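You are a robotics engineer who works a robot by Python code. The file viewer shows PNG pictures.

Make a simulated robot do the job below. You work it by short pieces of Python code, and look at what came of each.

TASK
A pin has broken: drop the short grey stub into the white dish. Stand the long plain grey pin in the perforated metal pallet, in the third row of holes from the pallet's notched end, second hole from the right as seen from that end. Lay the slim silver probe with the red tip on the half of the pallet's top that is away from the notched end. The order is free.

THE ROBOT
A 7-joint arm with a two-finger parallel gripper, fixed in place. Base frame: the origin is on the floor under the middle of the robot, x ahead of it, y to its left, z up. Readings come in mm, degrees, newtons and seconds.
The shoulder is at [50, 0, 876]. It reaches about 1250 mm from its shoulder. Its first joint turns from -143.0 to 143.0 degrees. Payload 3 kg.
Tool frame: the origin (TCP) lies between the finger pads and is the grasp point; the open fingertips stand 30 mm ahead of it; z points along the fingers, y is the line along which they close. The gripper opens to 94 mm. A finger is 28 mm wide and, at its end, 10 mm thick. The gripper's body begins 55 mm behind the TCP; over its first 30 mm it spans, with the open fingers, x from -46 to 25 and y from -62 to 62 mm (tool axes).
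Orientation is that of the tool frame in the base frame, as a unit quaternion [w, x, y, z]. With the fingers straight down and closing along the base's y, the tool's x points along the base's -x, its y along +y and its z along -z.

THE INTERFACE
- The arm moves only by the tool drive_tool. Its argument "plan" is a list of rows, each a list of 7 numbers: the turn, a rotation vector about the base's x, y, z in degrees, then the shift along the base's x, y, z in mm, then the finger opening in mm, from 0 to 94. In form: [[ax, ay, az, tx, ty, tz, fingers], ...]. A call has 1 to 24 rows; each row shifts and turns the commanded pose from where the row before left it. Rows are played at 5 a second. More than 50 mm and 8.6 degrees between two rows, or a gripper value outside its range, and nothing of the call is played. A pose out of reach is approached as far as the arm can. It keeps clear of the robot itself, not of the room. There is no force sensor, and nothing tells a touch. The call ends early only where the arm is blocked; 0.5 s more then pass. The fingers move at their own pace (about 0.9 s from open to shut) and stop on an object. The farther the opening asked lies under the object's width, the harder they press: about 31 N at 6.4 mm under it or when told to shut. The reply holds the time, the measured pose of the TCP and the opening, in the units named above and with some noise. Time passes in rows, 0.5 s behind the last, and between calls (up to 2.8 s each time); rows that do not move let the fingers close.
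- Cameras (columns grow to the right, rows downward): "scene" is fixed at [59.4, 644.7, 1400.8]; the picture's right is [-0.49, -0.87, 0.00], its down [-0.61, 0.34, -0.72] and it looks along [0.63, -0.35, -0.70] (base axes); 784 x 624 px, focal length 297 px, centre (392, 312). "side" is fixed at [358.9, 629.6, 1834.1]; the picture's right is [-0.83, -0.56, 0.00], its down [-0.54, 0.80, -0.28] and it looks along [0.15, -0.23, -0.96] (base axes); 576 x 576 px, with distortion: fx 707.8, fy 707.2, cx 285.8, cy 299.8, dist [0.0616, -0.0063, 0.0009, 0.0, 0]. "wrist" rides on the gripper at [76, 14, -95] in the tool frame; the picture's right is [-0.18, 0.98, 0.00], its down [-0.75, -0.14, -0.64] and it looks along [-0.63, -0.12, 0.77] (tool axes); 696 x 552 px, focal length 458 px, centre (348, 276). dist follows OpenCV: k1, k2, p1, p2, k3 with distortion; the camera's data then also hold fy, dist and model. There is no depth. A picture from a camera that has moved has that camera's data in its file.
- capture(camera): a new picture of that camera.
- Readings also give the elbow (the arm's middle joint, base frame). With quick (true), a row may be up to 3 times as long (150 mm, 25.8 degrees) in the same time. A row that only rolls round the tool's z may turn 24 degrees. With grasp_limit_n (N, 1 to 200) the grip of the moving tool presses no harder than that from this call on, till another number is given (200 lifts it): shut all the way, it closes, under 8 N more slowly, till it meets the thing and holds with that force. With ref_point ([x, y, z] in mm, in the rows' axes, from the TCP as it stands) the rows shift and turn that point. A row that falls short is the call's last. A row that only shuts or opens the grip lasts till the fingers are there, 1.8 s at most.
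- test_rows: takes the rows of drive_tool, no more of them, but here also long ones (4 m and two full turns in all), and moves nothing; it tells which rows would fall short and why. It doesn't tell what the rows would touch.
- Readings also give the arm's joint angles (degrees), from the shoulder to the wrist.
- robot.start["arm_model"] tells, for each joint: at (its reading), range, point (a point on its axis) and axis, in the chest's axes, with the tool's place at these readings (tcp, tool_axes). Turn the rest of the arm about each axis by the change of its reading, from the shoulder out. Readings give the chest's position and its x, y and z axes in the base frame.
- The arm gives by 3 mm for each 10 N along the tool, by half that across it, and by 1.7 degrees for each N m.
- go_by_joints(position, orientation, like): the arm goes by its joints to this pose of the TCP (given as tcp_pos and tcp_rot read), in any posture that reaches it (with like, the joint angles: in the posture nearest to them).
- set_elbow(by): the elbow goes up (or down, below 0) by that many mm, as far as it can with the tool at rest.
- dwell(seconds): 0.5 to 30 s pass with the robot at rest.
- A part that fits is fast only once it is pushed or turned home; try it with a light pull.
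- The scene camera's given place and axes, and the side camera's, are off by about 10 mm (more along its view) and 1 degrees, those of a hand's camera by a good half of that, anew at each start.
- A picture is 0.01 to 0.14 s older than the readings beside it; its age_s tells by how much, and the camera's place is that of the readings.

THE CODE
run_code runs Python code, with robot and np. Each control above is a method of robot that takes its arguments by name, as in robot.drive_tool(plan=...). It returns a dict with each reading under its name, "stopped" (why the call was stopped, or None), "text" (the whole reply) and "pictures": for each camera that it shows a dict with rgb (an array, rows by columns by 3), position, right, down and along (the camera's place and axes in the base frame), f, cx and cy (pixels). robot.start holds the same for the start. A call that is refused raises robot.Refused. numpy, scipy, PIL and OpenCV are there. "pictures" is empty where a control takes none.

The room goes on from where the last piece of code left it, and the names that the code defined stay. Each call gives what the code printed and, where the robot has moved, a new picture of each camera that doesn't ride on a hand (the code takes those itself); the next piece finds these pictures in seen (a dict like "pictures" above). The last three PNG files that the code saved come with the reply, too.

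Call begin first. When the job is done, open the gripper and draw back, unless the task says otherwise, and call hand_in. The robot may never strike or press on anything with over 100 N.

Request:
begin()

```text
The code runs in /workdir/runs/start0.
clock: 0.0
tcp_pos: [448.6, 30.3, 1147.8]
tcp_rot: [0.0, 0.0, 1.0, 0.0]
grip_width: 94.0
joint angles: [-2.8, -1.1, -1.8, 27.3, 3.7, 24.7, 1.5]
elbow: [205.7, 21.8, 1510.2]
chest position: [-0.2, 1.0, 959.5]
chest axes: [[1.0, 0.0004, 0.0], [-0.0004, 1.0, 0.0], [0.0, 0.0, 1.0]]
at 0 s; pictures: scene, side
```

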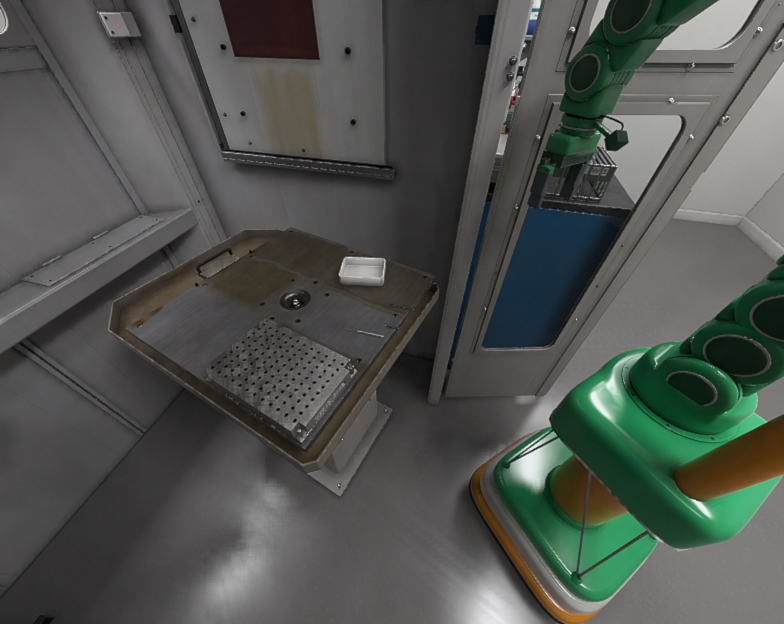

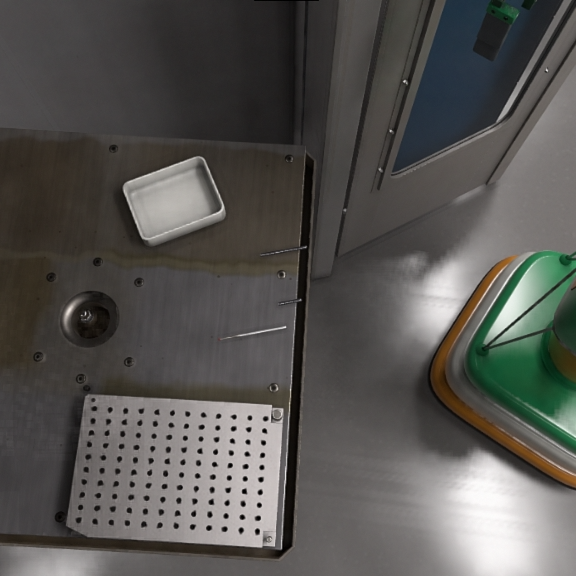

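```python
from PIL import Image
import cv2
s=robot.start
for k,v in s.items():
    if k!='pictures': print(k, v)
for n,p in s['pictures'].items():
    print(n,{k:v for k,v in p.items() if k!='rgb'})
im=Image.fromarray(s['pictures']['side']['rgb'])
im.crop((180,200,340,400)).resize((960,1200),Image.BICUBIC).save('a.png')
im.crop((40,370,320,570)).resize((1120,800),Image.BICUBIC).save('b.png')
im=Image.fromarray(s['pictures']['scene']['rgb'])
im.crop((190,230,450,470)).resize((1170,1080),Image.BICUBIC).save('c.png')
```

```text
stopped None
text clock: 0.0
tcp_pos: [448.6, 30.3, 1147.8]
tcp_rot: [0.0, 0.0, 1.0, 0.0]
grip_width: 94.0
joint angles: [-2.8, -1.1, -1.8, 27.3, 3.7, 24.7, 1.5]
elbow: [205.7, 21.8, 1510.2]
chest position: [-0.2, 1.0, 959.5]
chest axes: [[1.0, 0.0004, 0.0], [-0.0004, 1.0, 0.0], [0.0, 0.0, 1.0]]
clock 0.0
tcp_pos [448.6, 30.3, 1147.8]
tcp_rot [0.0, 0.0, 1.0, 0.0]
grip_width 94.0
joint angles [-2.8, -1.1, -1.8, 27.3, 3.7, 24.7, 1.5]
elbow [205.7, 21.8, 1510.2]
chest position [-0.2, 1.0, 959.5]
chest axes [[1.0, 0.0004, 0.0], [-0.0004, 1.0, 0.0], [0.0, 0.0, 1.0]]
arm_model {'at': [-2.8, -1.12, -1.8, 27.31, 3.75, 24.7, 1.54], 'range': [[-141.0, 141.0], [-24.0, 37.0], [-36.0, 36.0], [-17.0, 37.0], [-164.0, 164.0], [-39.0, 39.0], [-172.0, 172.0]], 'point': [[50.0, 0.0, -84.8], [45.2, -0.3, 163.8], [35.5, 1.8, 327.1], [207.1, 23.7, 550.5], [285.8, 25.8, 528.2], [448.6, 30.3, 381.8], [448.6, 30.3, 321.8]], 'axis': [[0.0, 0.0, -1.0], [-0.1465, 2.9964, 0.0001], [1.9942, 0.0975, 0.1172], [-0.1802, 3.988, -0.2513], [0.9616, 0.0262, -0.2732], [-0.0818, 2.9989, 0.0001], [0.0005, 0.0001, -1.0]], 'slides': [False, False, False, False, False, False, False], 'tcp': [448.7, 30.3, 186.8], 'tool_axes': [[-1.0, -0.0005, -0.0005], [-0.0005, 1.0, 0.0001], [0.0005, 0.0001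, -1.0]]}
scene {'position': array([  59.4,  644.7, 1400.8]), 'right': array([-0.4912, -0.8711,  0.    ]), 'down': array([-0.6062,  0.3418, -0.7181]), 'along': array([ 0.6255, -0.3527, -0.696 ]), 'f': 297.2, 'cx': 392.0, 'cy': 312.0, 'age_s': 0.05}
wrist {'position': array([ 373.4,   44.8, 1242.7]), 'right': array([1.835e-01, 9.831e-01, 7.000e-04]), 'down': array([ 0.7534, -0.1411,  0.6422]), 'along': array([ 0.6314, -0.1174, -0.7665]), 'f': 458.4, 'cx': 348.0, 'cy': 276.0, 'age_s': 0.047}
side {'position': array([ 358.9,  629.6, 1834.1]), 'right': array([-0.8291, -0.5592,  0.    ]), 'down': array([-0.5373,  0.7966, -0.2769]), 'along': array([ 0.1549, -0.2296, -0.9609]), 'f': 707.8, 'cx': 285.8, 'cy': 299.8, 'fy': 707.2, 'dist': array([ 0.0616, -0.0063,  0.0009,  0.    ,  0.    ]), 'model': 'radial', 'age_s': 0.028}
at 0 s; pictures: a.png, b.png, c.png
```

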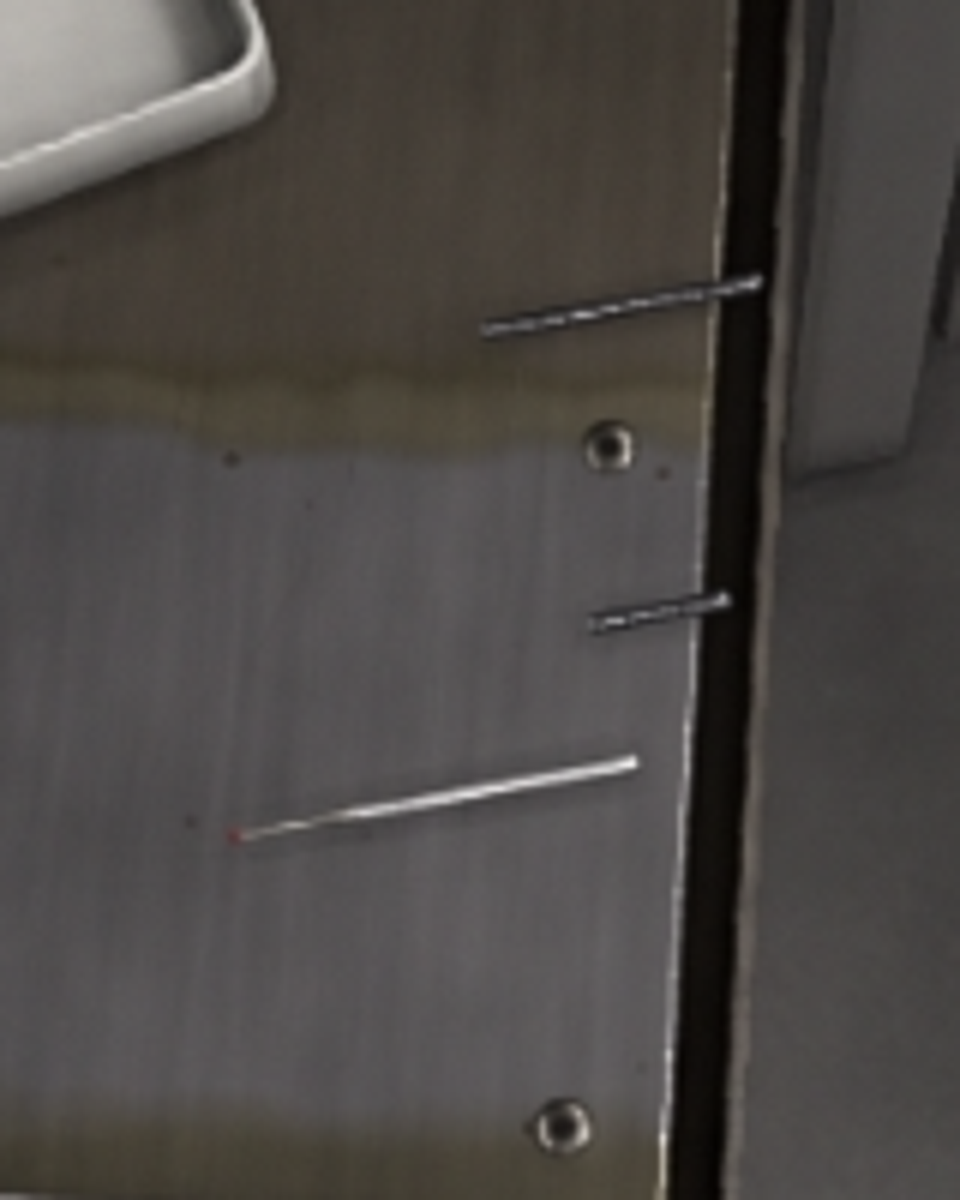

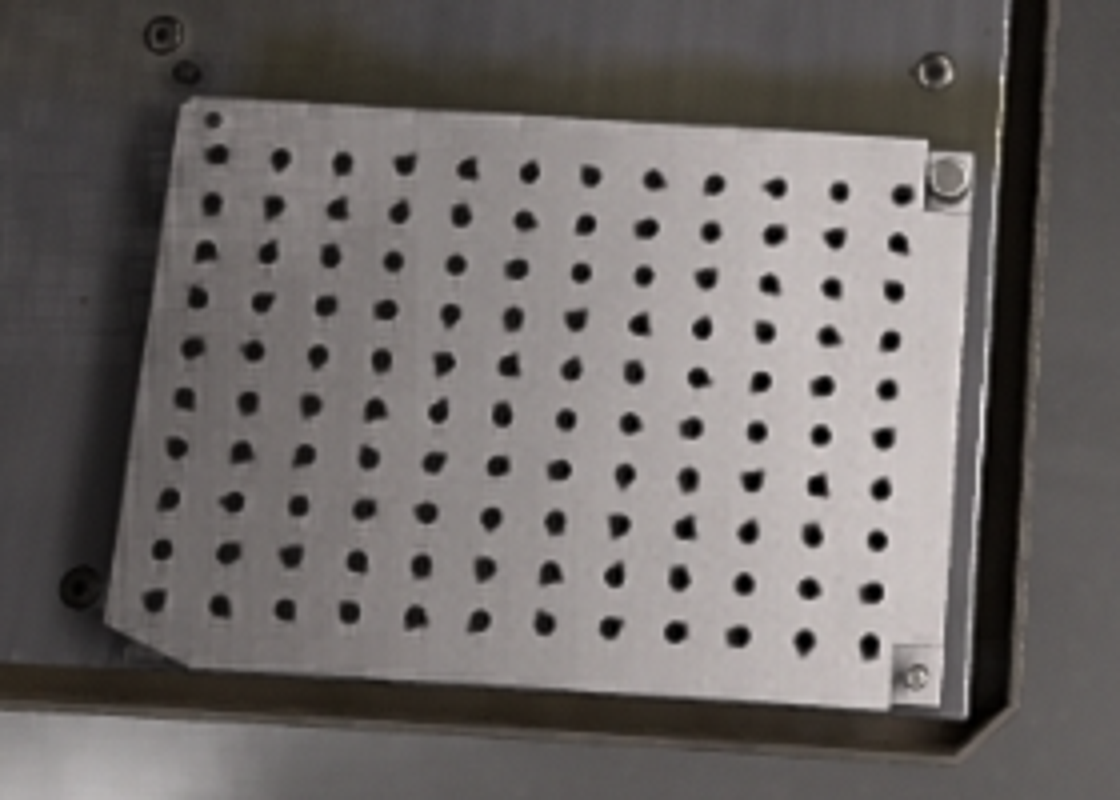

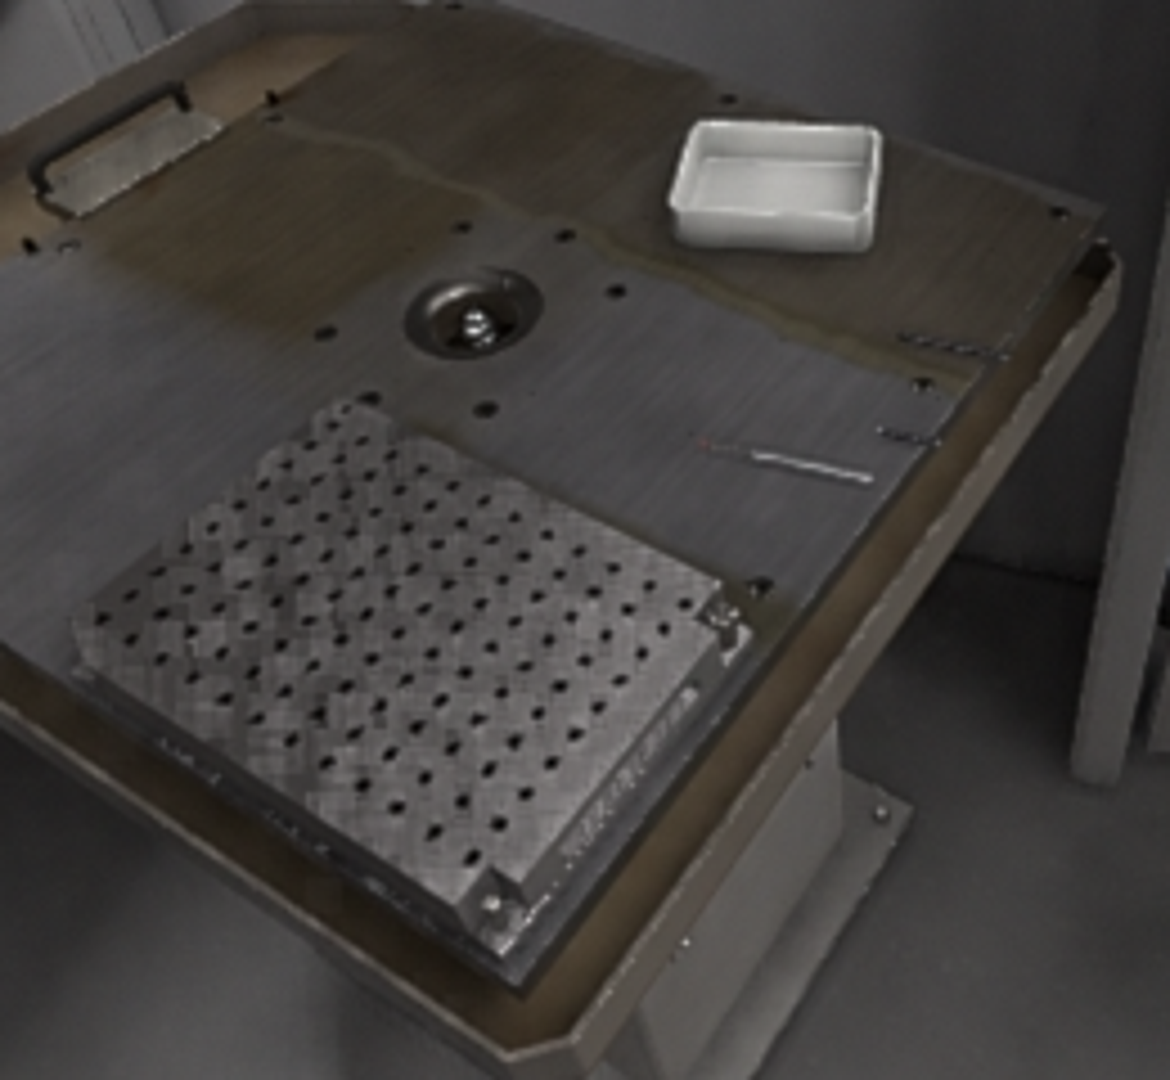

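```python
from scipy.spatial.transform import Rotation as Rot
np.set_printoptions(suppress=True,precision=2,linewidth=150)
def ray(p,u,v):
    f=p['f']; fy=p.get('fy',f)
    if 'dist' in p and p['dist'] is not None:
        K=np.array([[f,0,p['cx']],[0,fy,p['cy']],[0,0,1.]])
        x,y=cv2.undistortPoints(np.array([[[u,v]]],float),K,np.array(p['dist'],float))[0,0]
    else:
        x=(u-p['cx'])/f; y=(v-p['cy'])/fy
    d=x*np.array(p['right'])+y*np.array(p['down'])+np.array(p['along'])
    return np.array(p['position'],float), d/np.linalg.norm(d)
def proj(p,X):
    X=np.asarray(X,float)-p['position']
    x=X@p['right']/(X@p['along']); y=X@p['down']/(X@p['along'])
    if 'dist' in p and p['dist'] is not None:
        k1,k2,p1,p2,k3=p['dist']; r2=x*x+y*y
        s_=1+k1*r2+k2*r2**2+k3*r2**3
        x,y=x*s_+2*p1*x*y+p2*(r2+2*x*x), y*s_+p1*(r2+2*y*y)+2*p2*x*y
    return np.stack([p['cx']+p['f']*x,p['cy']+p.get('fy',p['f'])*y],-1)
def tri(obs):
    A=np.zeros((3,3));b=np.zeros(3);rs=[]
    for p,u,v in obs:
        o,d=ray(p,u,v); M=np.eye(3)-np.outer(d,d); A+=M;b+=M@o; rs.append((o,M))
    X=np.linalg.solve(A,b)
    return X,[float(np.linalg.norm(M@(X-o))) for o,M in rs]
def onz(p,u,v,z):
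    o,d=ray(p,u,v); return o+d*(z-o[2])/d[2]
S=s['pictures']['side'];C=s['pictures']['scene']
def A_(x,y): return (S,180+x/6,200+y/6)
def B_(x,y): return (S,40+x/4,370+y/4)
def C_(x,y): return (C,190+x/4.5,230+y/4.5)
for n,o in dict(probe_tip=[A_(235,836),C_(700,443)],probe_end=[A_(636,762),C_(871,480)],stub_in=[A_(590,626),C_(880,432)],stub_out=[A_(730,598),C_(940,442)],
   pin_in=[A_(482,331),C_(900,338)],pin_out=[A_(762,281),C_(1008,357)],bolt1=[A_(608,446),C_(922,384)],bolt2=[A_(565,1127),C_(760,586)],
   h_a=[B_(869,646),C_(472,858)],h_b=[B_(902,194),C_(685,604)],h_c=[B_(154,600),C_(102,618)],centre=[(S,87,315),C_(476,322)],dish=[(S,175,201),C_(775,185)]).items():
    print(n,*tri(o))
Image.fromarray(s['pictures']['wrist']['rgb']).save('a.png')
```

```text
probe_tip [564.39 495.41 845.2 ] [0.026041040375233398, 0.026041040375178844]
probe_end [495.33 424.74 842.03] [1.5652225080727669, 1.5652225080728575]
stub_in [523.37 403.48 843.73] [1.2662555682590984, 1.2662555682589711]
stub_out [498.81 378.64 845.17] [1.6334950255665968, 1.6334950255664473]
pin_in [588.28 354.78 842.17] [1.7523308847206558, 1.7523308847207952]
pin_out [537.61 307.47 846.34] [0.6609357177898969, 0.6609357177900587]
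bolt1 [545.52 363.07 843.53] [1.1790127936585604, 1.1790127936585932]
bolt2 [460.2  507.68 841.27] [0.843772335663999, 0.843772335664058]
h_a [371.15 676.63 871.29] [0.487904486649463, 0.48790448664947167]
h_b [443.02 552.23 876.38] [1.1335111319481646, 1.1335111319480433]
h_c [568.55 792.62 878.67] [0.9354312389699857, 0.9354312389703919]
centre [750.38 572.33 825.58] [1.469424958742446, 1.4694249587424386]
dish [735.3  365.21 868.32] [0.8804622496889234, 0.8804622496888979]
at 0 s; pictures: a.png
```

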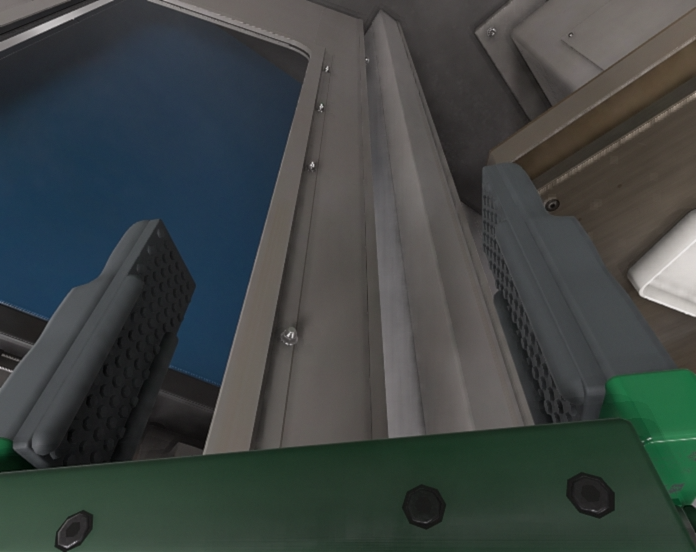

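```python
for n,a in dict(post_s1=(S,312,278),post_s2=(S,331,274),post_c1=(C,428,402),post_c2=(C,439,405),door_c=(C,446,398),door_c2=(C,545,396),door_s=(S,339,257),door_s2=(S,488,184)).items():
    print(n,onz(*a,0))
for n,a in dict(t1=(S,306,146),t2=(S,284,549),t3=(S,0,128),t4=(C,108,330),t5=(C,245,230),t6=(C,292,228)).items():
    print(n,onz(*a,842))
Image.fromarray(C['rgb']).crop((400,0,784,420)).resize((1152,1260),Image.BICUBIC).save('a.png')
Image.fromarray(S['rgb']).resize((1152,1152),Image.BICUBIC).save('b.png')
```

```text
post_s1 [630.01 100.28   0.  ]
post_s2 [593.4   61.78   0.  ]
post_c1 [645.86 100.75   0.  ]
post_c2 [604.27  61.23   0.  ]
door_c [618.66   6.03   0.  ]
door_c2 [ 373.06 -453.14    0.  ]
door_s [601.96   8.34   0.  ]
door_s2 [ 372.92 -407.93    0.  ]
t1 [631.89 168.85 842.  ]
t2 [330.04 676.67 842.  ]
t3 [1040.52  410.11  842.  ]
t4 [ 859.01 1022.84  842.  ]
t5 [1221.86  626.58  842.  ]
t6 [1149.84  467.66  842.  ]
at 0 s; pictures: a.png, b.png
```

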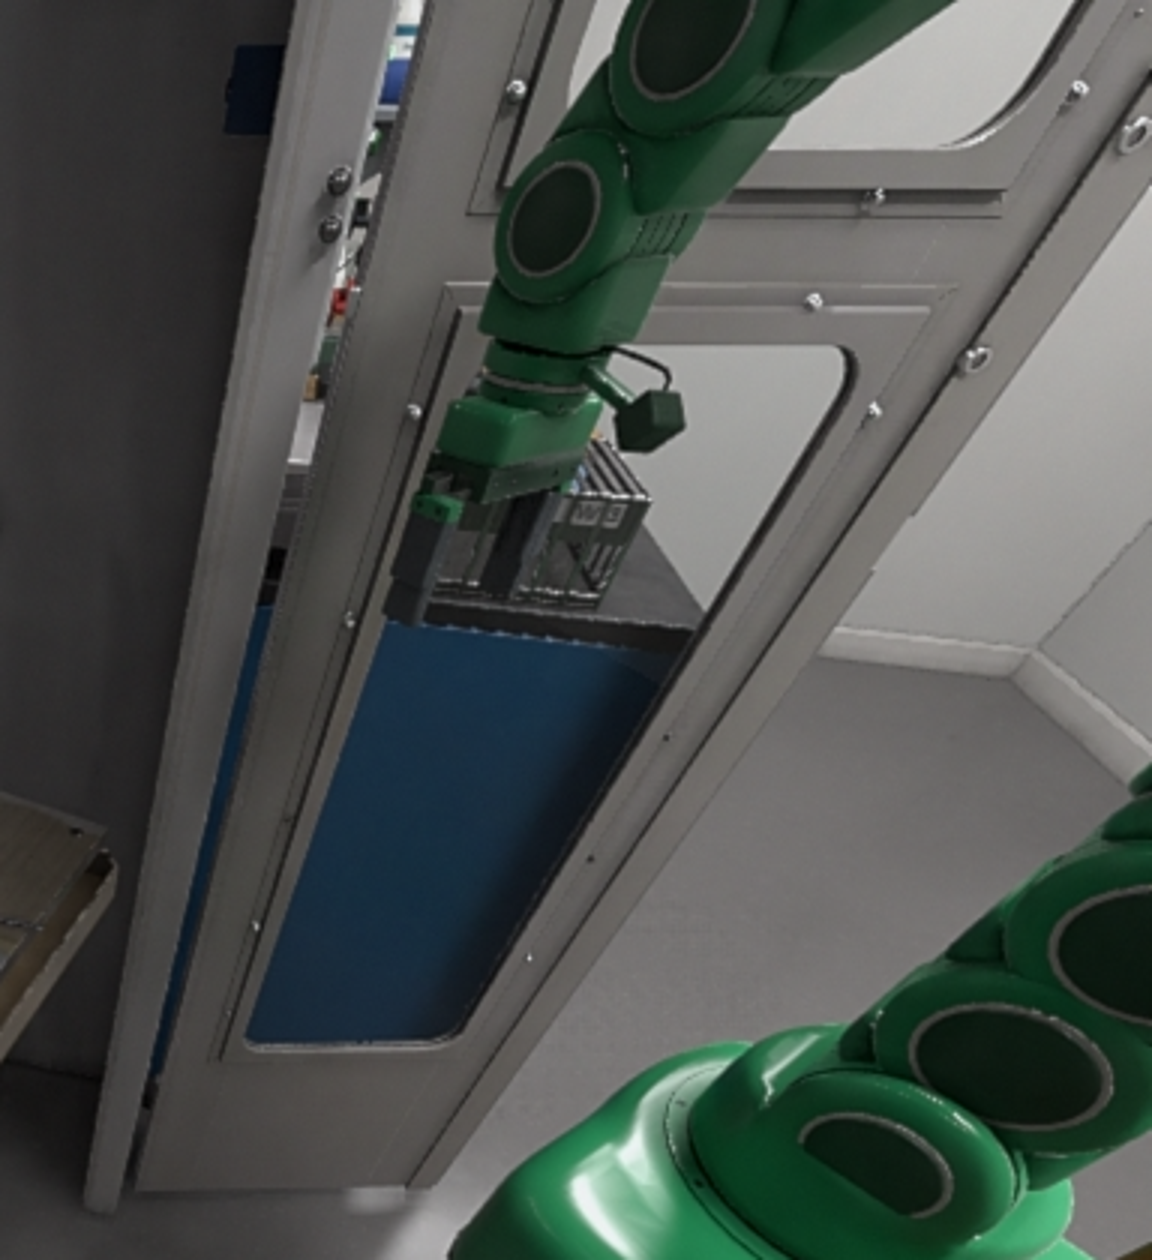

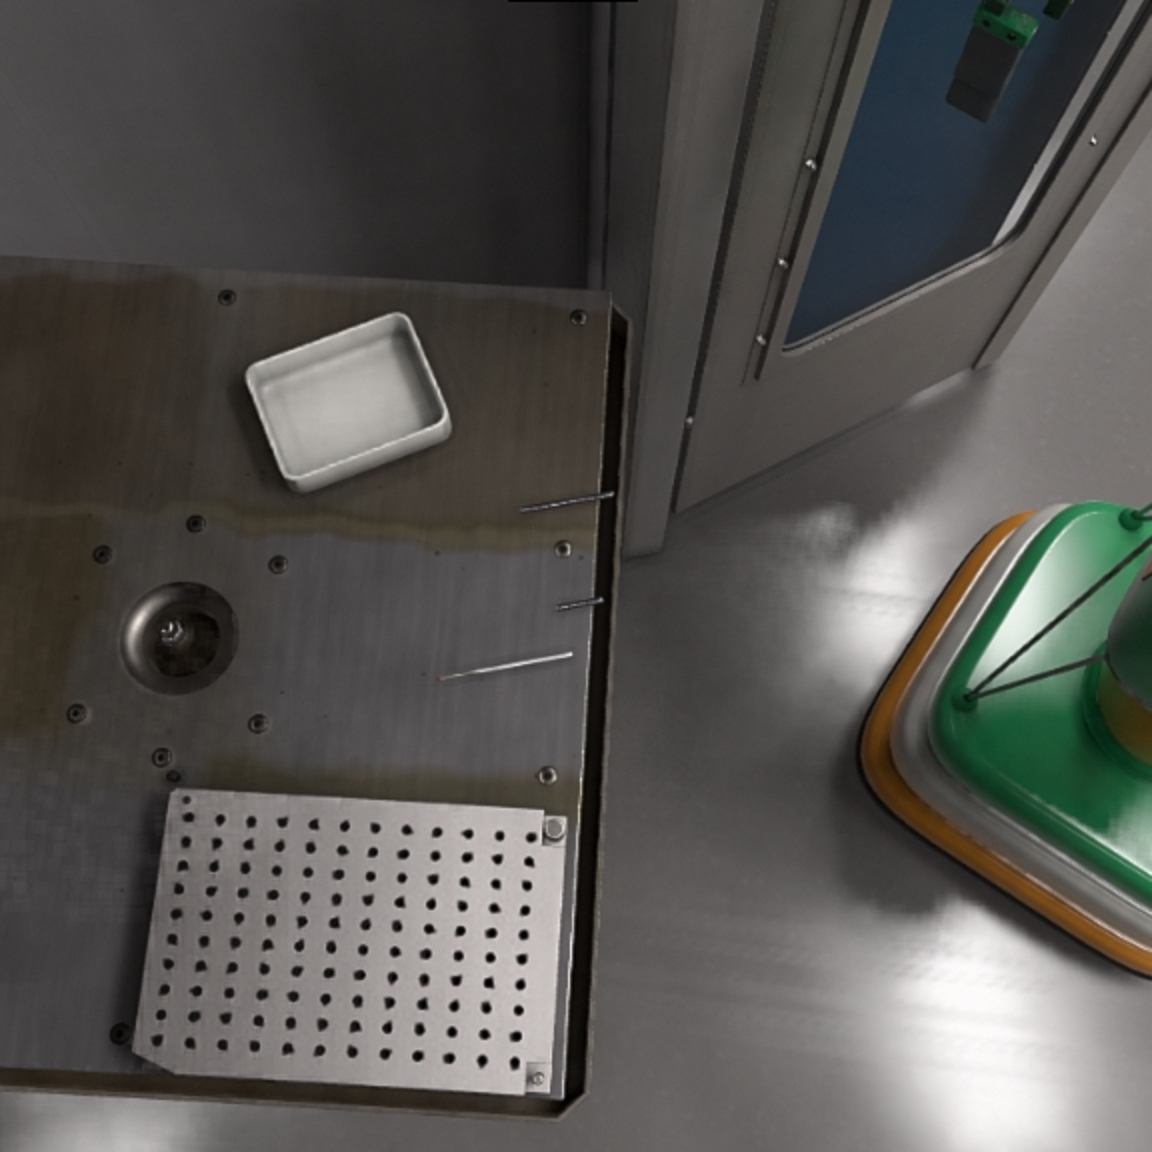

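```python
R0=np.diag([-1.,1,-1])
def RY(yaw,pitch=0,roll=0):
    return Rot.from_euler('z',yaw,degrees=True).as_matrix()@Rot.from_euler('y',-pitch,degrees=True).as_matrix()@R0@Rot.from_euler('z',roll,degrees=True).as_matrix()
def q2R(q): return Rot.from_quat([q[1],q[2],q[3],q[0]]).as_matrix()
def R2q(R):
    q=Rot.from_matrix(R).as_quat(); return [float(q[3]),float(q[0]),float(q[1]),float(q[2])]
st=dict(p=np.array(s['tcp_pos'],float),R=q2R(s['tcp_rot']),g=94.,last=s)
def mkrows(p0,Ra,p1,Rb,g,step=35,astep=6):
    rv=Rot.from_matrix(Rb@Ra.T).as_rotvec(degrees=True); d=np.array(p1,float)-p0
    n=int(max(1,np.ceil(np.linalg.norm(d)/step),np.ceil(np.linalg.norm(rv)/astep)))
    return [[float(x) for x in (*(rv/n),*(d/n),g)] for _ in range(n)]
def rep(r):
    p=np.array(r['tcp_pos']);R=q2R(r['tcp_rot'])
    print('t',r['clock'],'pos',p,'err',p-st['p'],'rerr',Rot.from_matrix(R@st['R'].T).as_rotvec(degrees=True),'g',r['grip_width'],'J',r['joint angles'],'stop',r['stopped'])
def goto(p=None,R=None,g=None,step=35,astep=6,quiet=False,**kw):
    p=st['p'] if p is None else np.array(p,float); R=st['R'] if R is None else R; g=st['g'] if g is None else g
    rows=mkrows(st['p'],st['R'],p,R,g,step,astep)
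    for i in range(0,len(rows),24):
        r=robot.drive_tool(plan=rows[i:i+24],**kw); st['last']=r
        if r['stopped']:
            print('STOPPED',r['text']); st.update(p=np.array(r['tcp_pos']),R=q2R(r['tcp_rot']),g=g); raise RuntimeError('stopped')
    st.update(p=p,R=R,g=g)
    if not quiet: rep(r)
    return r
def test(poses):
    p0,Ra=st['p'],st['R'];rows=[]
    for p,R in poses:
        rows+=mkrows(p0,Ra,p,R,st['g'],1e4,1e4); p0,Ra=np.array(p,float),R
    r=robot.test_rows(plan=rows); print(r['text']); return r
shots=[]
def snap(name=None,cam='wrist'):
    r=robot.capture(camera=cam); p=r['pictures'][cam]
    p['tcp']=np.array(r['tcp_pos']) if 'tcp_pos' in r else None
    p['Rt']=q2R(r['tcp_rot']) if 'tcp_rot' in r else None
    p['cmd']=(st['p'].copy(),st['R'].copy()); p['gw']=r.get('grip_width')
    if cam=='wrist': shots.append(p)
    if name: Image.fromarray(p['rgb']).save(name)
    return p
test([([430,300,1140],RY(25)),([480,370,1020],RY(35,-15))])
goto([430,300,1140],RY(25))
r=robot.capture(camera='wrist'); print(r['text'])
p=snap('a.png')
```

```text
every row is in reach
t 2.6 pos [ 432.5  298.7 1138.3] err [ 2.5 -1.3 -1.7] rerr [-0.34 -0.07  0.07] g 94.0 J [-30.4, 2.6, -7.4, 23.7, 14.8, 25.9, 4.1] stop None
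taken
at 3 s; pictures: scene, side, a.png
```

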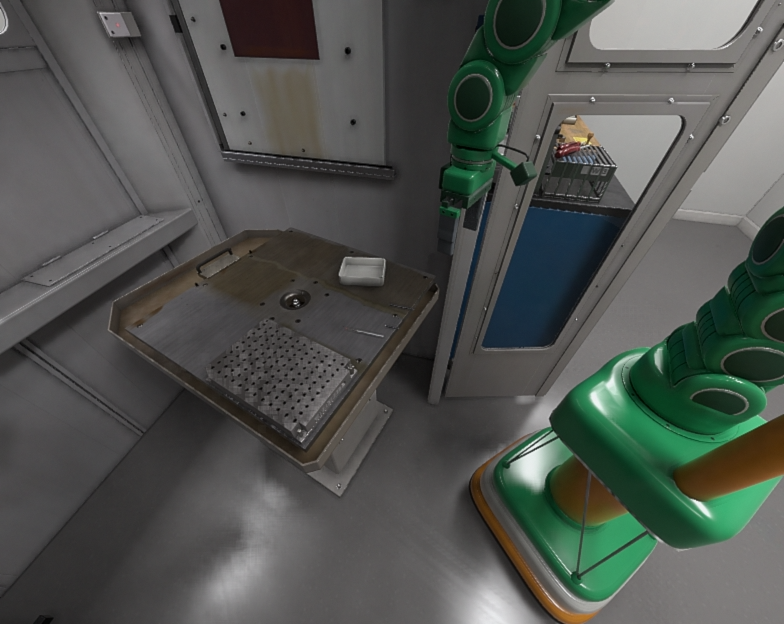

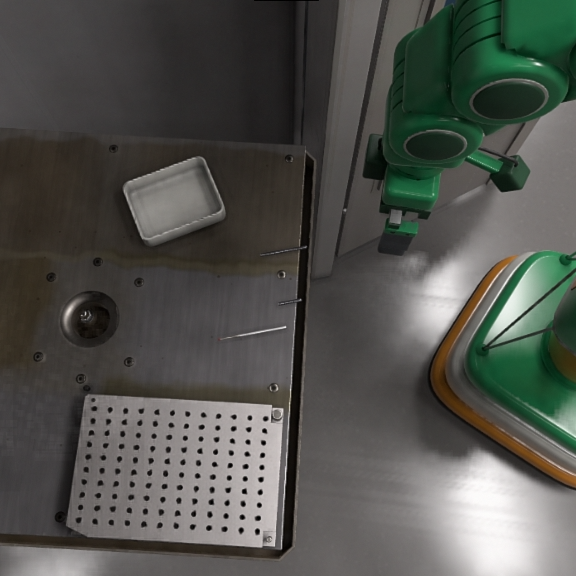

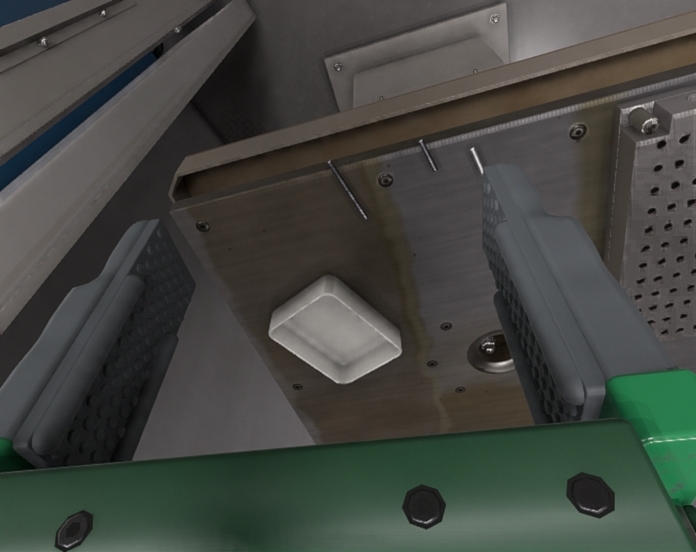

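```python
print(r.keys(), {k:v for k,v in p.items() if k!='rgb'})
for i in range(3):
    r=robot.dwell(seconds=0.5); rep(r)
W0=s['pictures']['wrist']
def camR(p): return np.stack([p['right'],p['down'],p['along']],1)
Rt0=q2R(s['tcp_rot']); 
print(Rt0.T@(W0['position']-np.array(s['tcp_pos'])), '\n', np.round(Rt0.T@camR(W0),4).tolist())
Rt=q2R(r['tcp_rot']); p=snap()
print(r['tcp_rot'],Rt.T@(p['position']-np.array(r['tcp_pos'])), '\n', np.round(Rt.T@camR(p),4).tolist())
goto([530,370,960],RY(43,-10))
r=robot.dwell(seconds=0.5); rep(r)
p=snap('a.png')
```

```text
dict_keys(['stopped', 'text', 'taken', 'pictures']) {'position': array([ 358.3,  280.5, 1233.6]), 'right': array([-0.25,  0.97, -0.  ]), 'down': array([0.74, 0.19, 0.64]), 'along': array([ 0.62,  0.16, -0.77]), 'f': 458.4, 'cx': 348.0, 'cy': 276.0, 'age_s': 0.051, 'tcp': None, 'Rt': None, 'cmd': (array([ 430.,  300., 1140.]), array([[-0.91, -0.42,  0.  ],
       [-0.42,  0.91,  0.  ],
       [ 0.  ,  0.  , -1.  ]])), 'gw': None}
t 3.1 pos [ 432.5  298.7 1138.3] err [ 2.5 -1.3 -1.7] rerr [-0.34 -0.07  0.07] g 94.0 J [-30.4, 2.6, -7.4, 23.7, 14.8, 25.8, 4.1] stop None
t 3.6 pos [ 432.6  298.7 1138.3] err [ 2.6 -1.3 -1.7] rerr [-0.34 -0.07  0.07] g 94.0 J [-30.4, 2.6, -7.4, 23.7, 14.8, 25.8, 4.1] stop None
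t 4.1 pos [ 432.6  298.7 1138.3] err [ 2.6 -1.3 -1.7] rerr [-0.34 -0.07  0.07] g 94.0 J [-30.4, 2.6, -7.4, 23.7, 14.8, 25.8, 4.1] stop None
[ 75.2  14.5 -94.9] 
 [[-0.1835, -0.7534, -0.6314], [0.9831, -0.1411, -0.1174], [-0.0007, -0.6422, 0.7665]]
[0.0, -0.217, 0.976, -0.003] [ 75.14  14.44 -95.19] 
 [[-0.1839, -0.7539, -0.6307], [0.9829, -0.142, -0.117], [-0.0014, -0.6414, 0.7672]]
t 6.1 pos [531.3 368.7 958.4] err [ 1.3 -1.3 -1.6] rerr [-0.06  0.08 -0.27] g 94.0 J [-31.0, 12.5, -6.4, 19.5, 9.6, 24.7, -8.2] stop None
t 6.6 pos [531.4 368.6 958.8] err [ 1.4 -1.4 -1.2] rerr [ 0.09  0.01 -0.28] g 94.0 J [-31.0, 12.5, -6.4, 19.5, 9.6, 24.7, -8.2] stop None
at 7 s; pictures: scene, side, a.png
```

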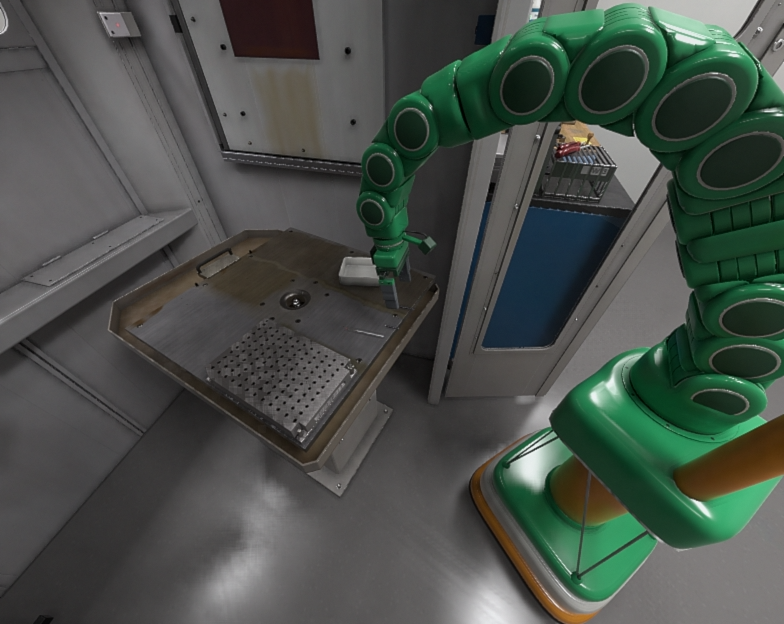

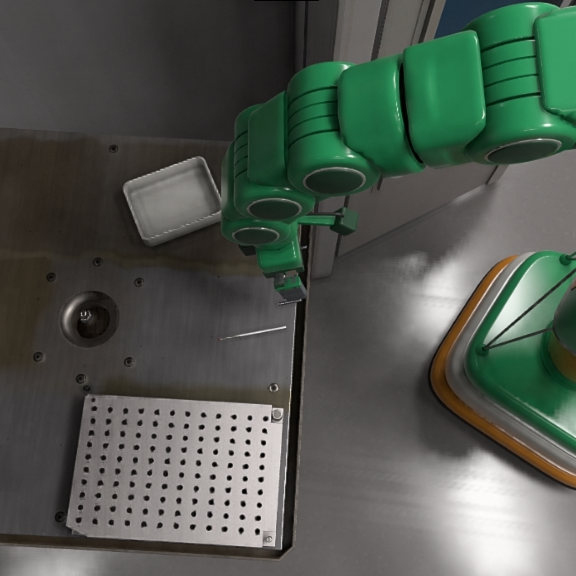

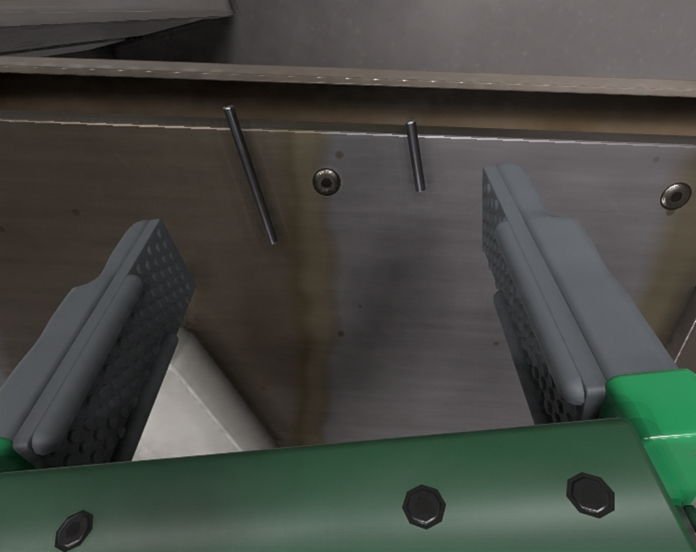

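```python
Mt=Rt0.T@camR(W0); mt=Rt0.T@(W0['position']-np.array(s['tcp_pos']))
U_,_,V_=np.linalg.svd(Mt); Mt=U_@V_
def toolpose(p):
    Rc=camR(p); U_,_,V_=np.linalg.svd(Rc); Rc=U_@V_
    R=Rc@Mt.T; return p['position']-R@mt, R
def look(pos,R,name=None,w=0.6):
    goto(pos,R,quiet=True); r=robot.dwell(seconds=w); rep(r); p=snap(name); p['read']=r; return p
look([540,440,950],RY(43,-25),'a.png')
look([480,600,990],RY(43,-25),'b.png')
look([455,600,960],RY(31,0),'c.png')
```

```text
t 8.4 pos [538.1 439.7 950.5] err [-1.9 -0.3  0.5] rerr [ 0.01 -0.15  0.17] g 94.0 J [-30.8, 18.9, -8.1, 10.2, 8.8, 35.5, 0.0] stop None
t 10.8 pos [507.5 528.3 970.7] err [ 27.5 -71.7 -19.3] rerr [ 0.01 -0.15  0.17] g 94.0 J [-48.6, 21.3, 0.3, 5.8, 1.9, 39.2, 5.5] stop None
t 13.6 pos [480.8 527.1 941.7] err [ 25.8 -72.9 -18.3] rerr [ 0.11  0.03 -0.15] g 94.0 J [-52.1, 14.2, 1.2, 18.2, -1.9, 21.4, 20.4] stop None
at 14 s; pictures: scene, side, a.png, b.png, c.png
```

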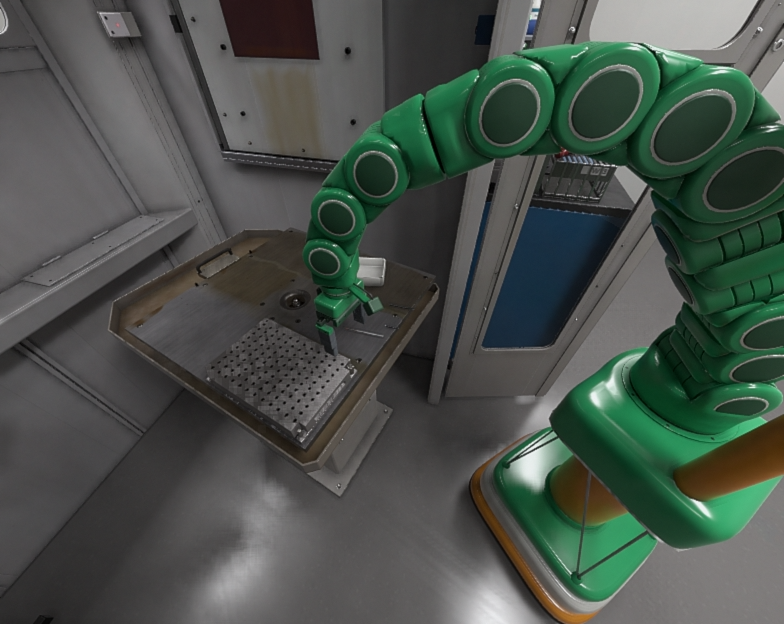

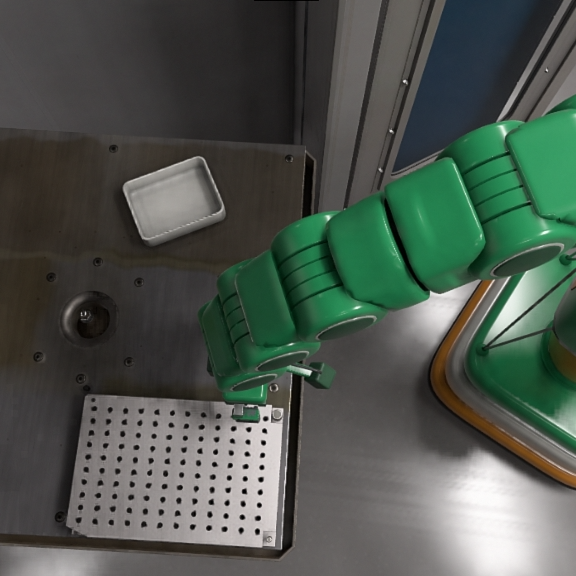

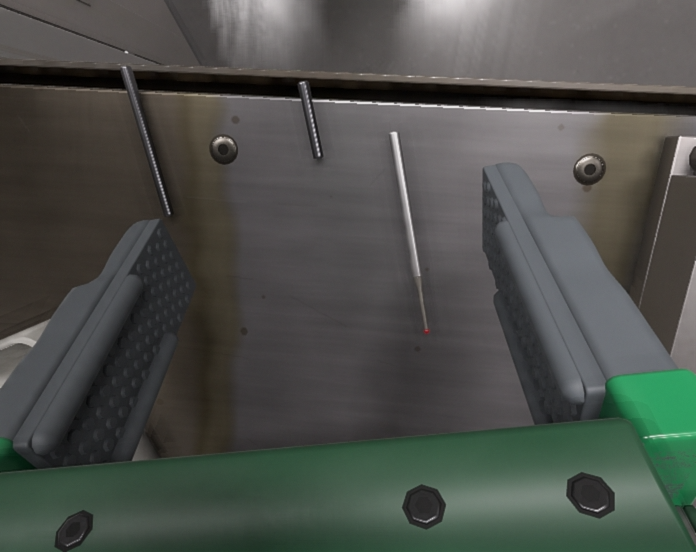

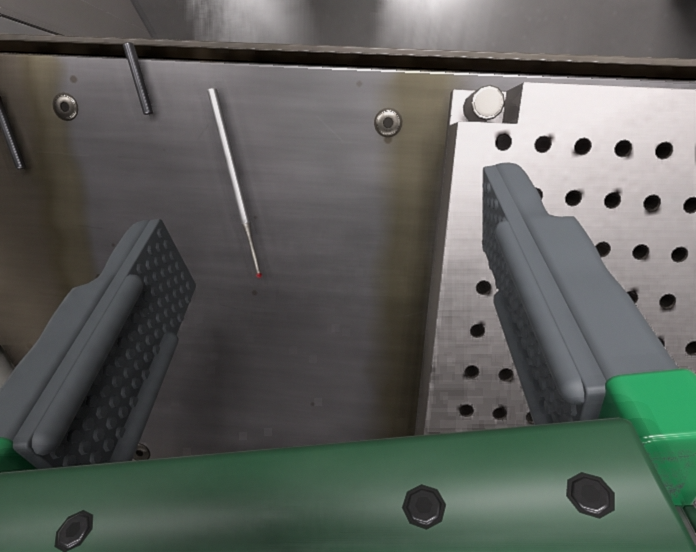

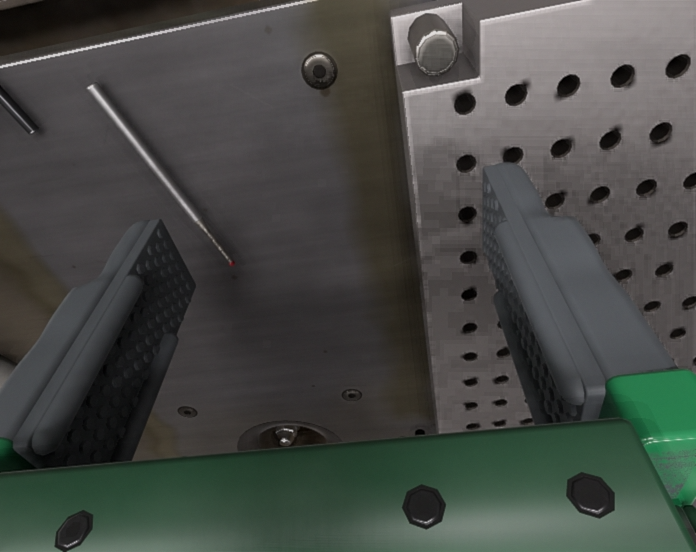

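```python
print(st['last']['text'])
def sync():
    r=robot.dwell(seconds=0.5); p=snap(); shots.pop(); P,R=toolpose(p); st.update(p=P,R=R); return P,R
def goto(p=None,R=None,g=None,step=35,astep=6,quiet=False,**kw):
    p=st['p'] if p is None else np.array(p,float); R=st['R'] if R is None else R; g=st['g'] if g is None else g
    rows=mkrows(st['p'],st['R'],p,R,g,step,astep)
    t=robot.test_rows(plan=mkrows(st['p'],st['R'],p,R,g,max(step,60),max(astep,10)))['text']
    if 'every row is in reach' not in t:
        print('TEST:',t); raise RuntimeError('unreachable')
    for i in range(0,len(rows),24):
        r=robot.drive_tool(plan=rows[i:i+24],**kw); st['last']=r
        first=r['text'].split('clock')[0].strip()
        if first and not quiet: print('>>',first)
        if r['stopped'] or 'short' in r['text']:
            print('STOPPED',r['text']); st.update(p=np.array(r['tcp_pos']),R=q2R(r['tcp_rot']),g=g); raise RuntimeError('stopped')
    st.update(p=p,R=R,g=g)
    if np.linalg.norm(np.array(r['tcp_pos'])-p)>7:
        print(r['text']); rep(r); st.update(p=np.array(r['tcp_pos']),R=q2R(r['tcp_rot'])); raise RuntimeError('off')
    if not quiet: rep(r)
    return r
print(sync())
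st['R']=RY(31,0)
look([470,560,975],RY(35,-10))
look([465,610,965],RY(43,-12),'a.png')
look([455,590,945],RY(31,0),'b.png')
look([420,590,980],RY(20,15),'c.png')
```

```text
clock: 13.0
tcp_pos: [480.8, 527.1, 941.6]
tcp_rot: [0.0, -0.266, 0.964, 0.0]
grip_width: 94.0
joint angles: [-52.1, 14.2, 1.2, 18.2, -1.9, 21.4, 20.4]
elbow: [343.3, 355.1, 1337.4]
joints allow a turn about the tool's z of: [160.0, -190.0]
chest position: [-0.1, 1.1, 959.5]
chest axes: [[1.0, 0.0004, -0.0001], [-0.0004, 1.0, -0.0001], [0.0001, 0.0001, 1.0]]
(array([479.68, 526.63, 941.3 ]), array([[-0.86, -0.51,  0.  ],
       [-0.51,  0.86,  0.  ],
       [-0.  ,  0.  , -1.  ]]))
t 16.2 pos [469.3 561.3 974.6] err [-0.7  1.3 -0.4] rerr [-0.06 -0.16 -0.19] g 94.0 J [-54.4, 16.9, 1.8, 12.3, 0.4, 29.8, 17.1] stop None
t 17.8 pos [465.2 611.6 965.4] err [0.2 1.6 0.4] rerr [-0.07 -0.05 -0.03] g 94.0 J [-55.5, 20.0, 0.4, 7.9, 1.9, 33.4, 11.9] stop None
t 19.5 pos [456.  589.5 946. ] err [ 1.  -0.5  1. ] rerr [ 0.03 -0.11 -0.04] g 94.0 J [-54.9, 15.9, -0.5, 15.6, 0.7, 23.4, 24.5] stop None
t 21.8 pos [420.9 589.9 980.2] err [ 0.9 -0.1  0.2] rerr [ 0.25  0.23 -0.1 ] g 94.0 J [-54.0, 12.1, -7.2, 20.0, 1.9, 17.2, 43.0] stop None
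at 22 s; pictures: scene, side, a.png, b.png, c.png
```

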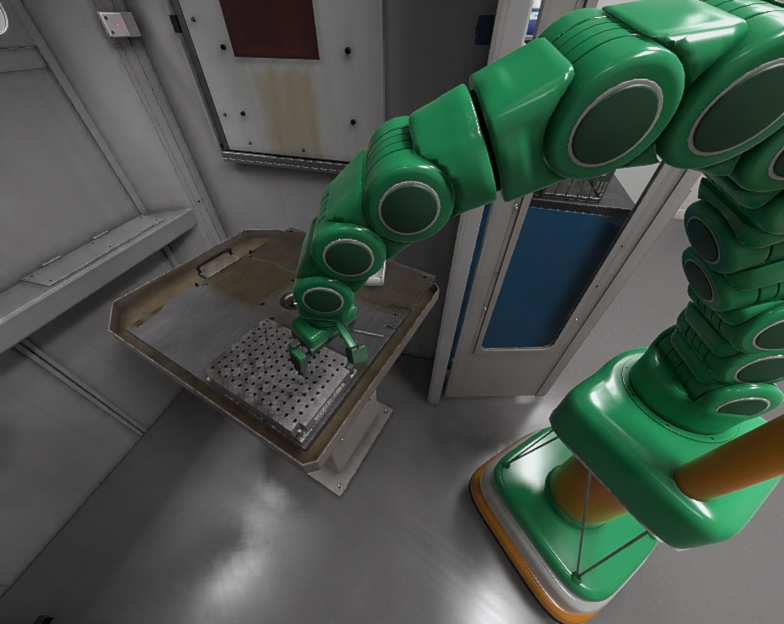

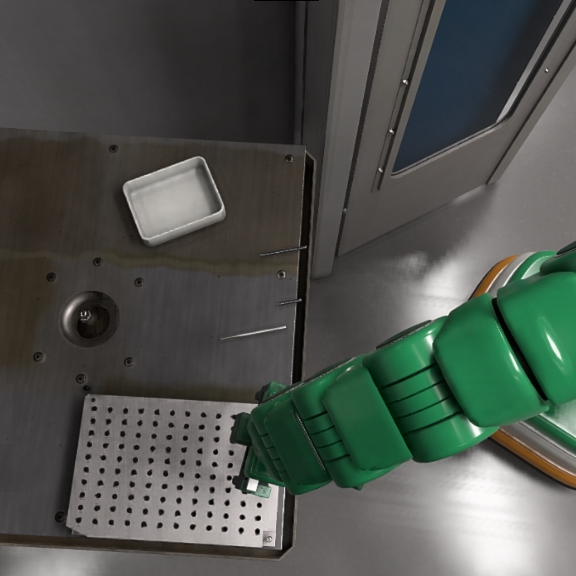

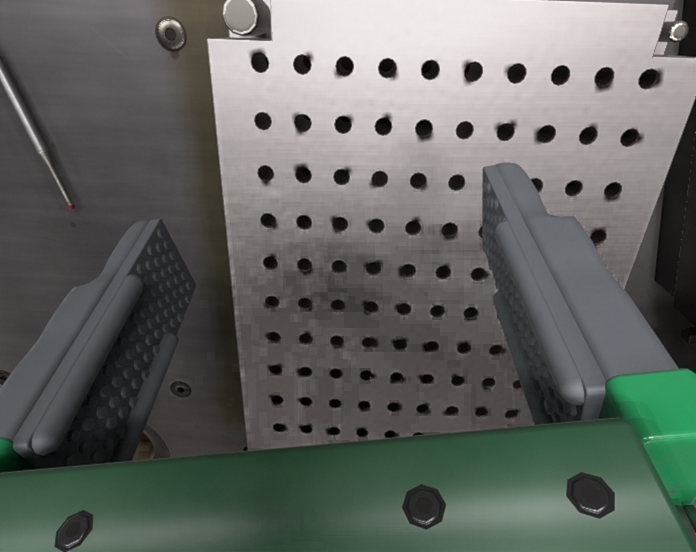

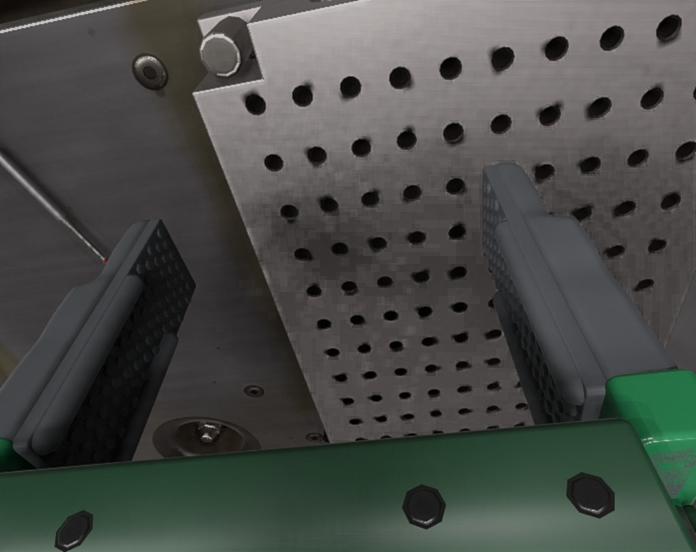

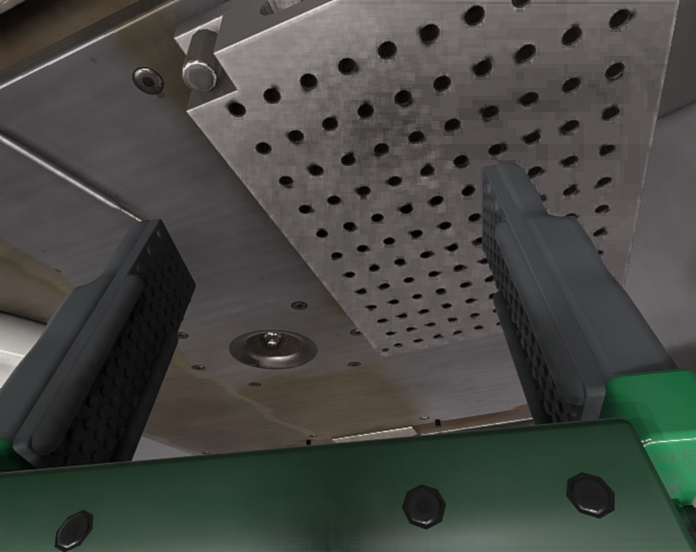

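```python
look([470,575,965],RY(-25,0),'a.png')
goto([480,570,990],RY(43,0))
look([490,560,960],RY(110,-5),'b.png')
look([510,590,960],RY(160,0),'c.png')
for i,p in enumerate(shots):
    if 'read' in p:
        P,R=toolpose(p); r=p['read']; Rr=q2R(r['tcp_rot'])
        print(i,P-r['tcp_pos'],Rot.from_matrix(R@Rr.T).as_rotvec(degrees=True), R.T@(p['position']-r['tcp_pos']))
```

```text
t 24.4 pos [469.2 574.6 964.6] err [-0.8 -0.4 -0.4] rerr [-0.05 -0.22 -0.18] g 94.0 J [-46.4, 15.3, -6.0, 15.2, 8.4, 24.2, 77.7] stop None
t 27.3 pos [478.8 571.  989.3] err [-1.2  1.  -0.7] rerr [ 0.19 -0.17  0.18] g 94.0 J [-49.2, 15.0, -2.9, 14.7, 4.3, 25.2, 9.2] stop None
t 30.7 pos [488.4 560.7 959.8] err [-1.6  0.7 -0.2] rerr [0.05 0.07 0.14] g 94.0 J [-50.5, 16.1, -2.5, 14.5, -0.9, 25.6, -55.8] stop None
t 33.5 pos [509.3 591.2 959.4] err [-0.7  1.2 -0.6] rerr [-0.05  0.36  0.19] g 94.0 J [-52.3, 17.4, 0.2, 12.4, 0.0, 26.1, -108.2] stop None
3 [ 1.33 -1.64 -0.57] [ 0.05 -0.06 -0.14] [ 75.09  12.4  -94.32]
4 [-0.21 -1.19  1.23] [ 0.04 -0.05 -0.  ] [ 76.59  13.77 -95.61]
5 [-1.12 -0.45 -0.29] [ 0.   -0.16  0.04] [ 76.39  14.68 -94.61]
6 [ 1.15 -1.31  0.93] [-0.13 -0.06 -0.22] [ 75.16  12.76 -95.85]
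7 [-0.17 -0.54  0.08] [ 0.   -0.03  0.01] [ 75.7   14.22 -94.88]
8 [-0.72  0.15 -1.92] [ 0.   -0.02 -0.05] [ 75.74  14.99 -92.98]
9 [-0.41 -0.41 -1.26] [-0.03 -0.1  -0.08] [ 76.03  14.25 -93.82]
10 [ 0.11  1.78 -0.19] [-0.08  0.03  0.02] [ 75.85  16.16 -94.72]
11 [ 1.16 -1.58  0.84] [-0.02 -0.08 -0.06] [ 77.15  13.95 -95.57]
12 [ 0.77 -0.58  0.71] [ 0.06 -0.09 -0.08] [ 76.12  14.78 -95.62]
at 34 s; pictures: scene, side, a.png, b.png, c.png
```

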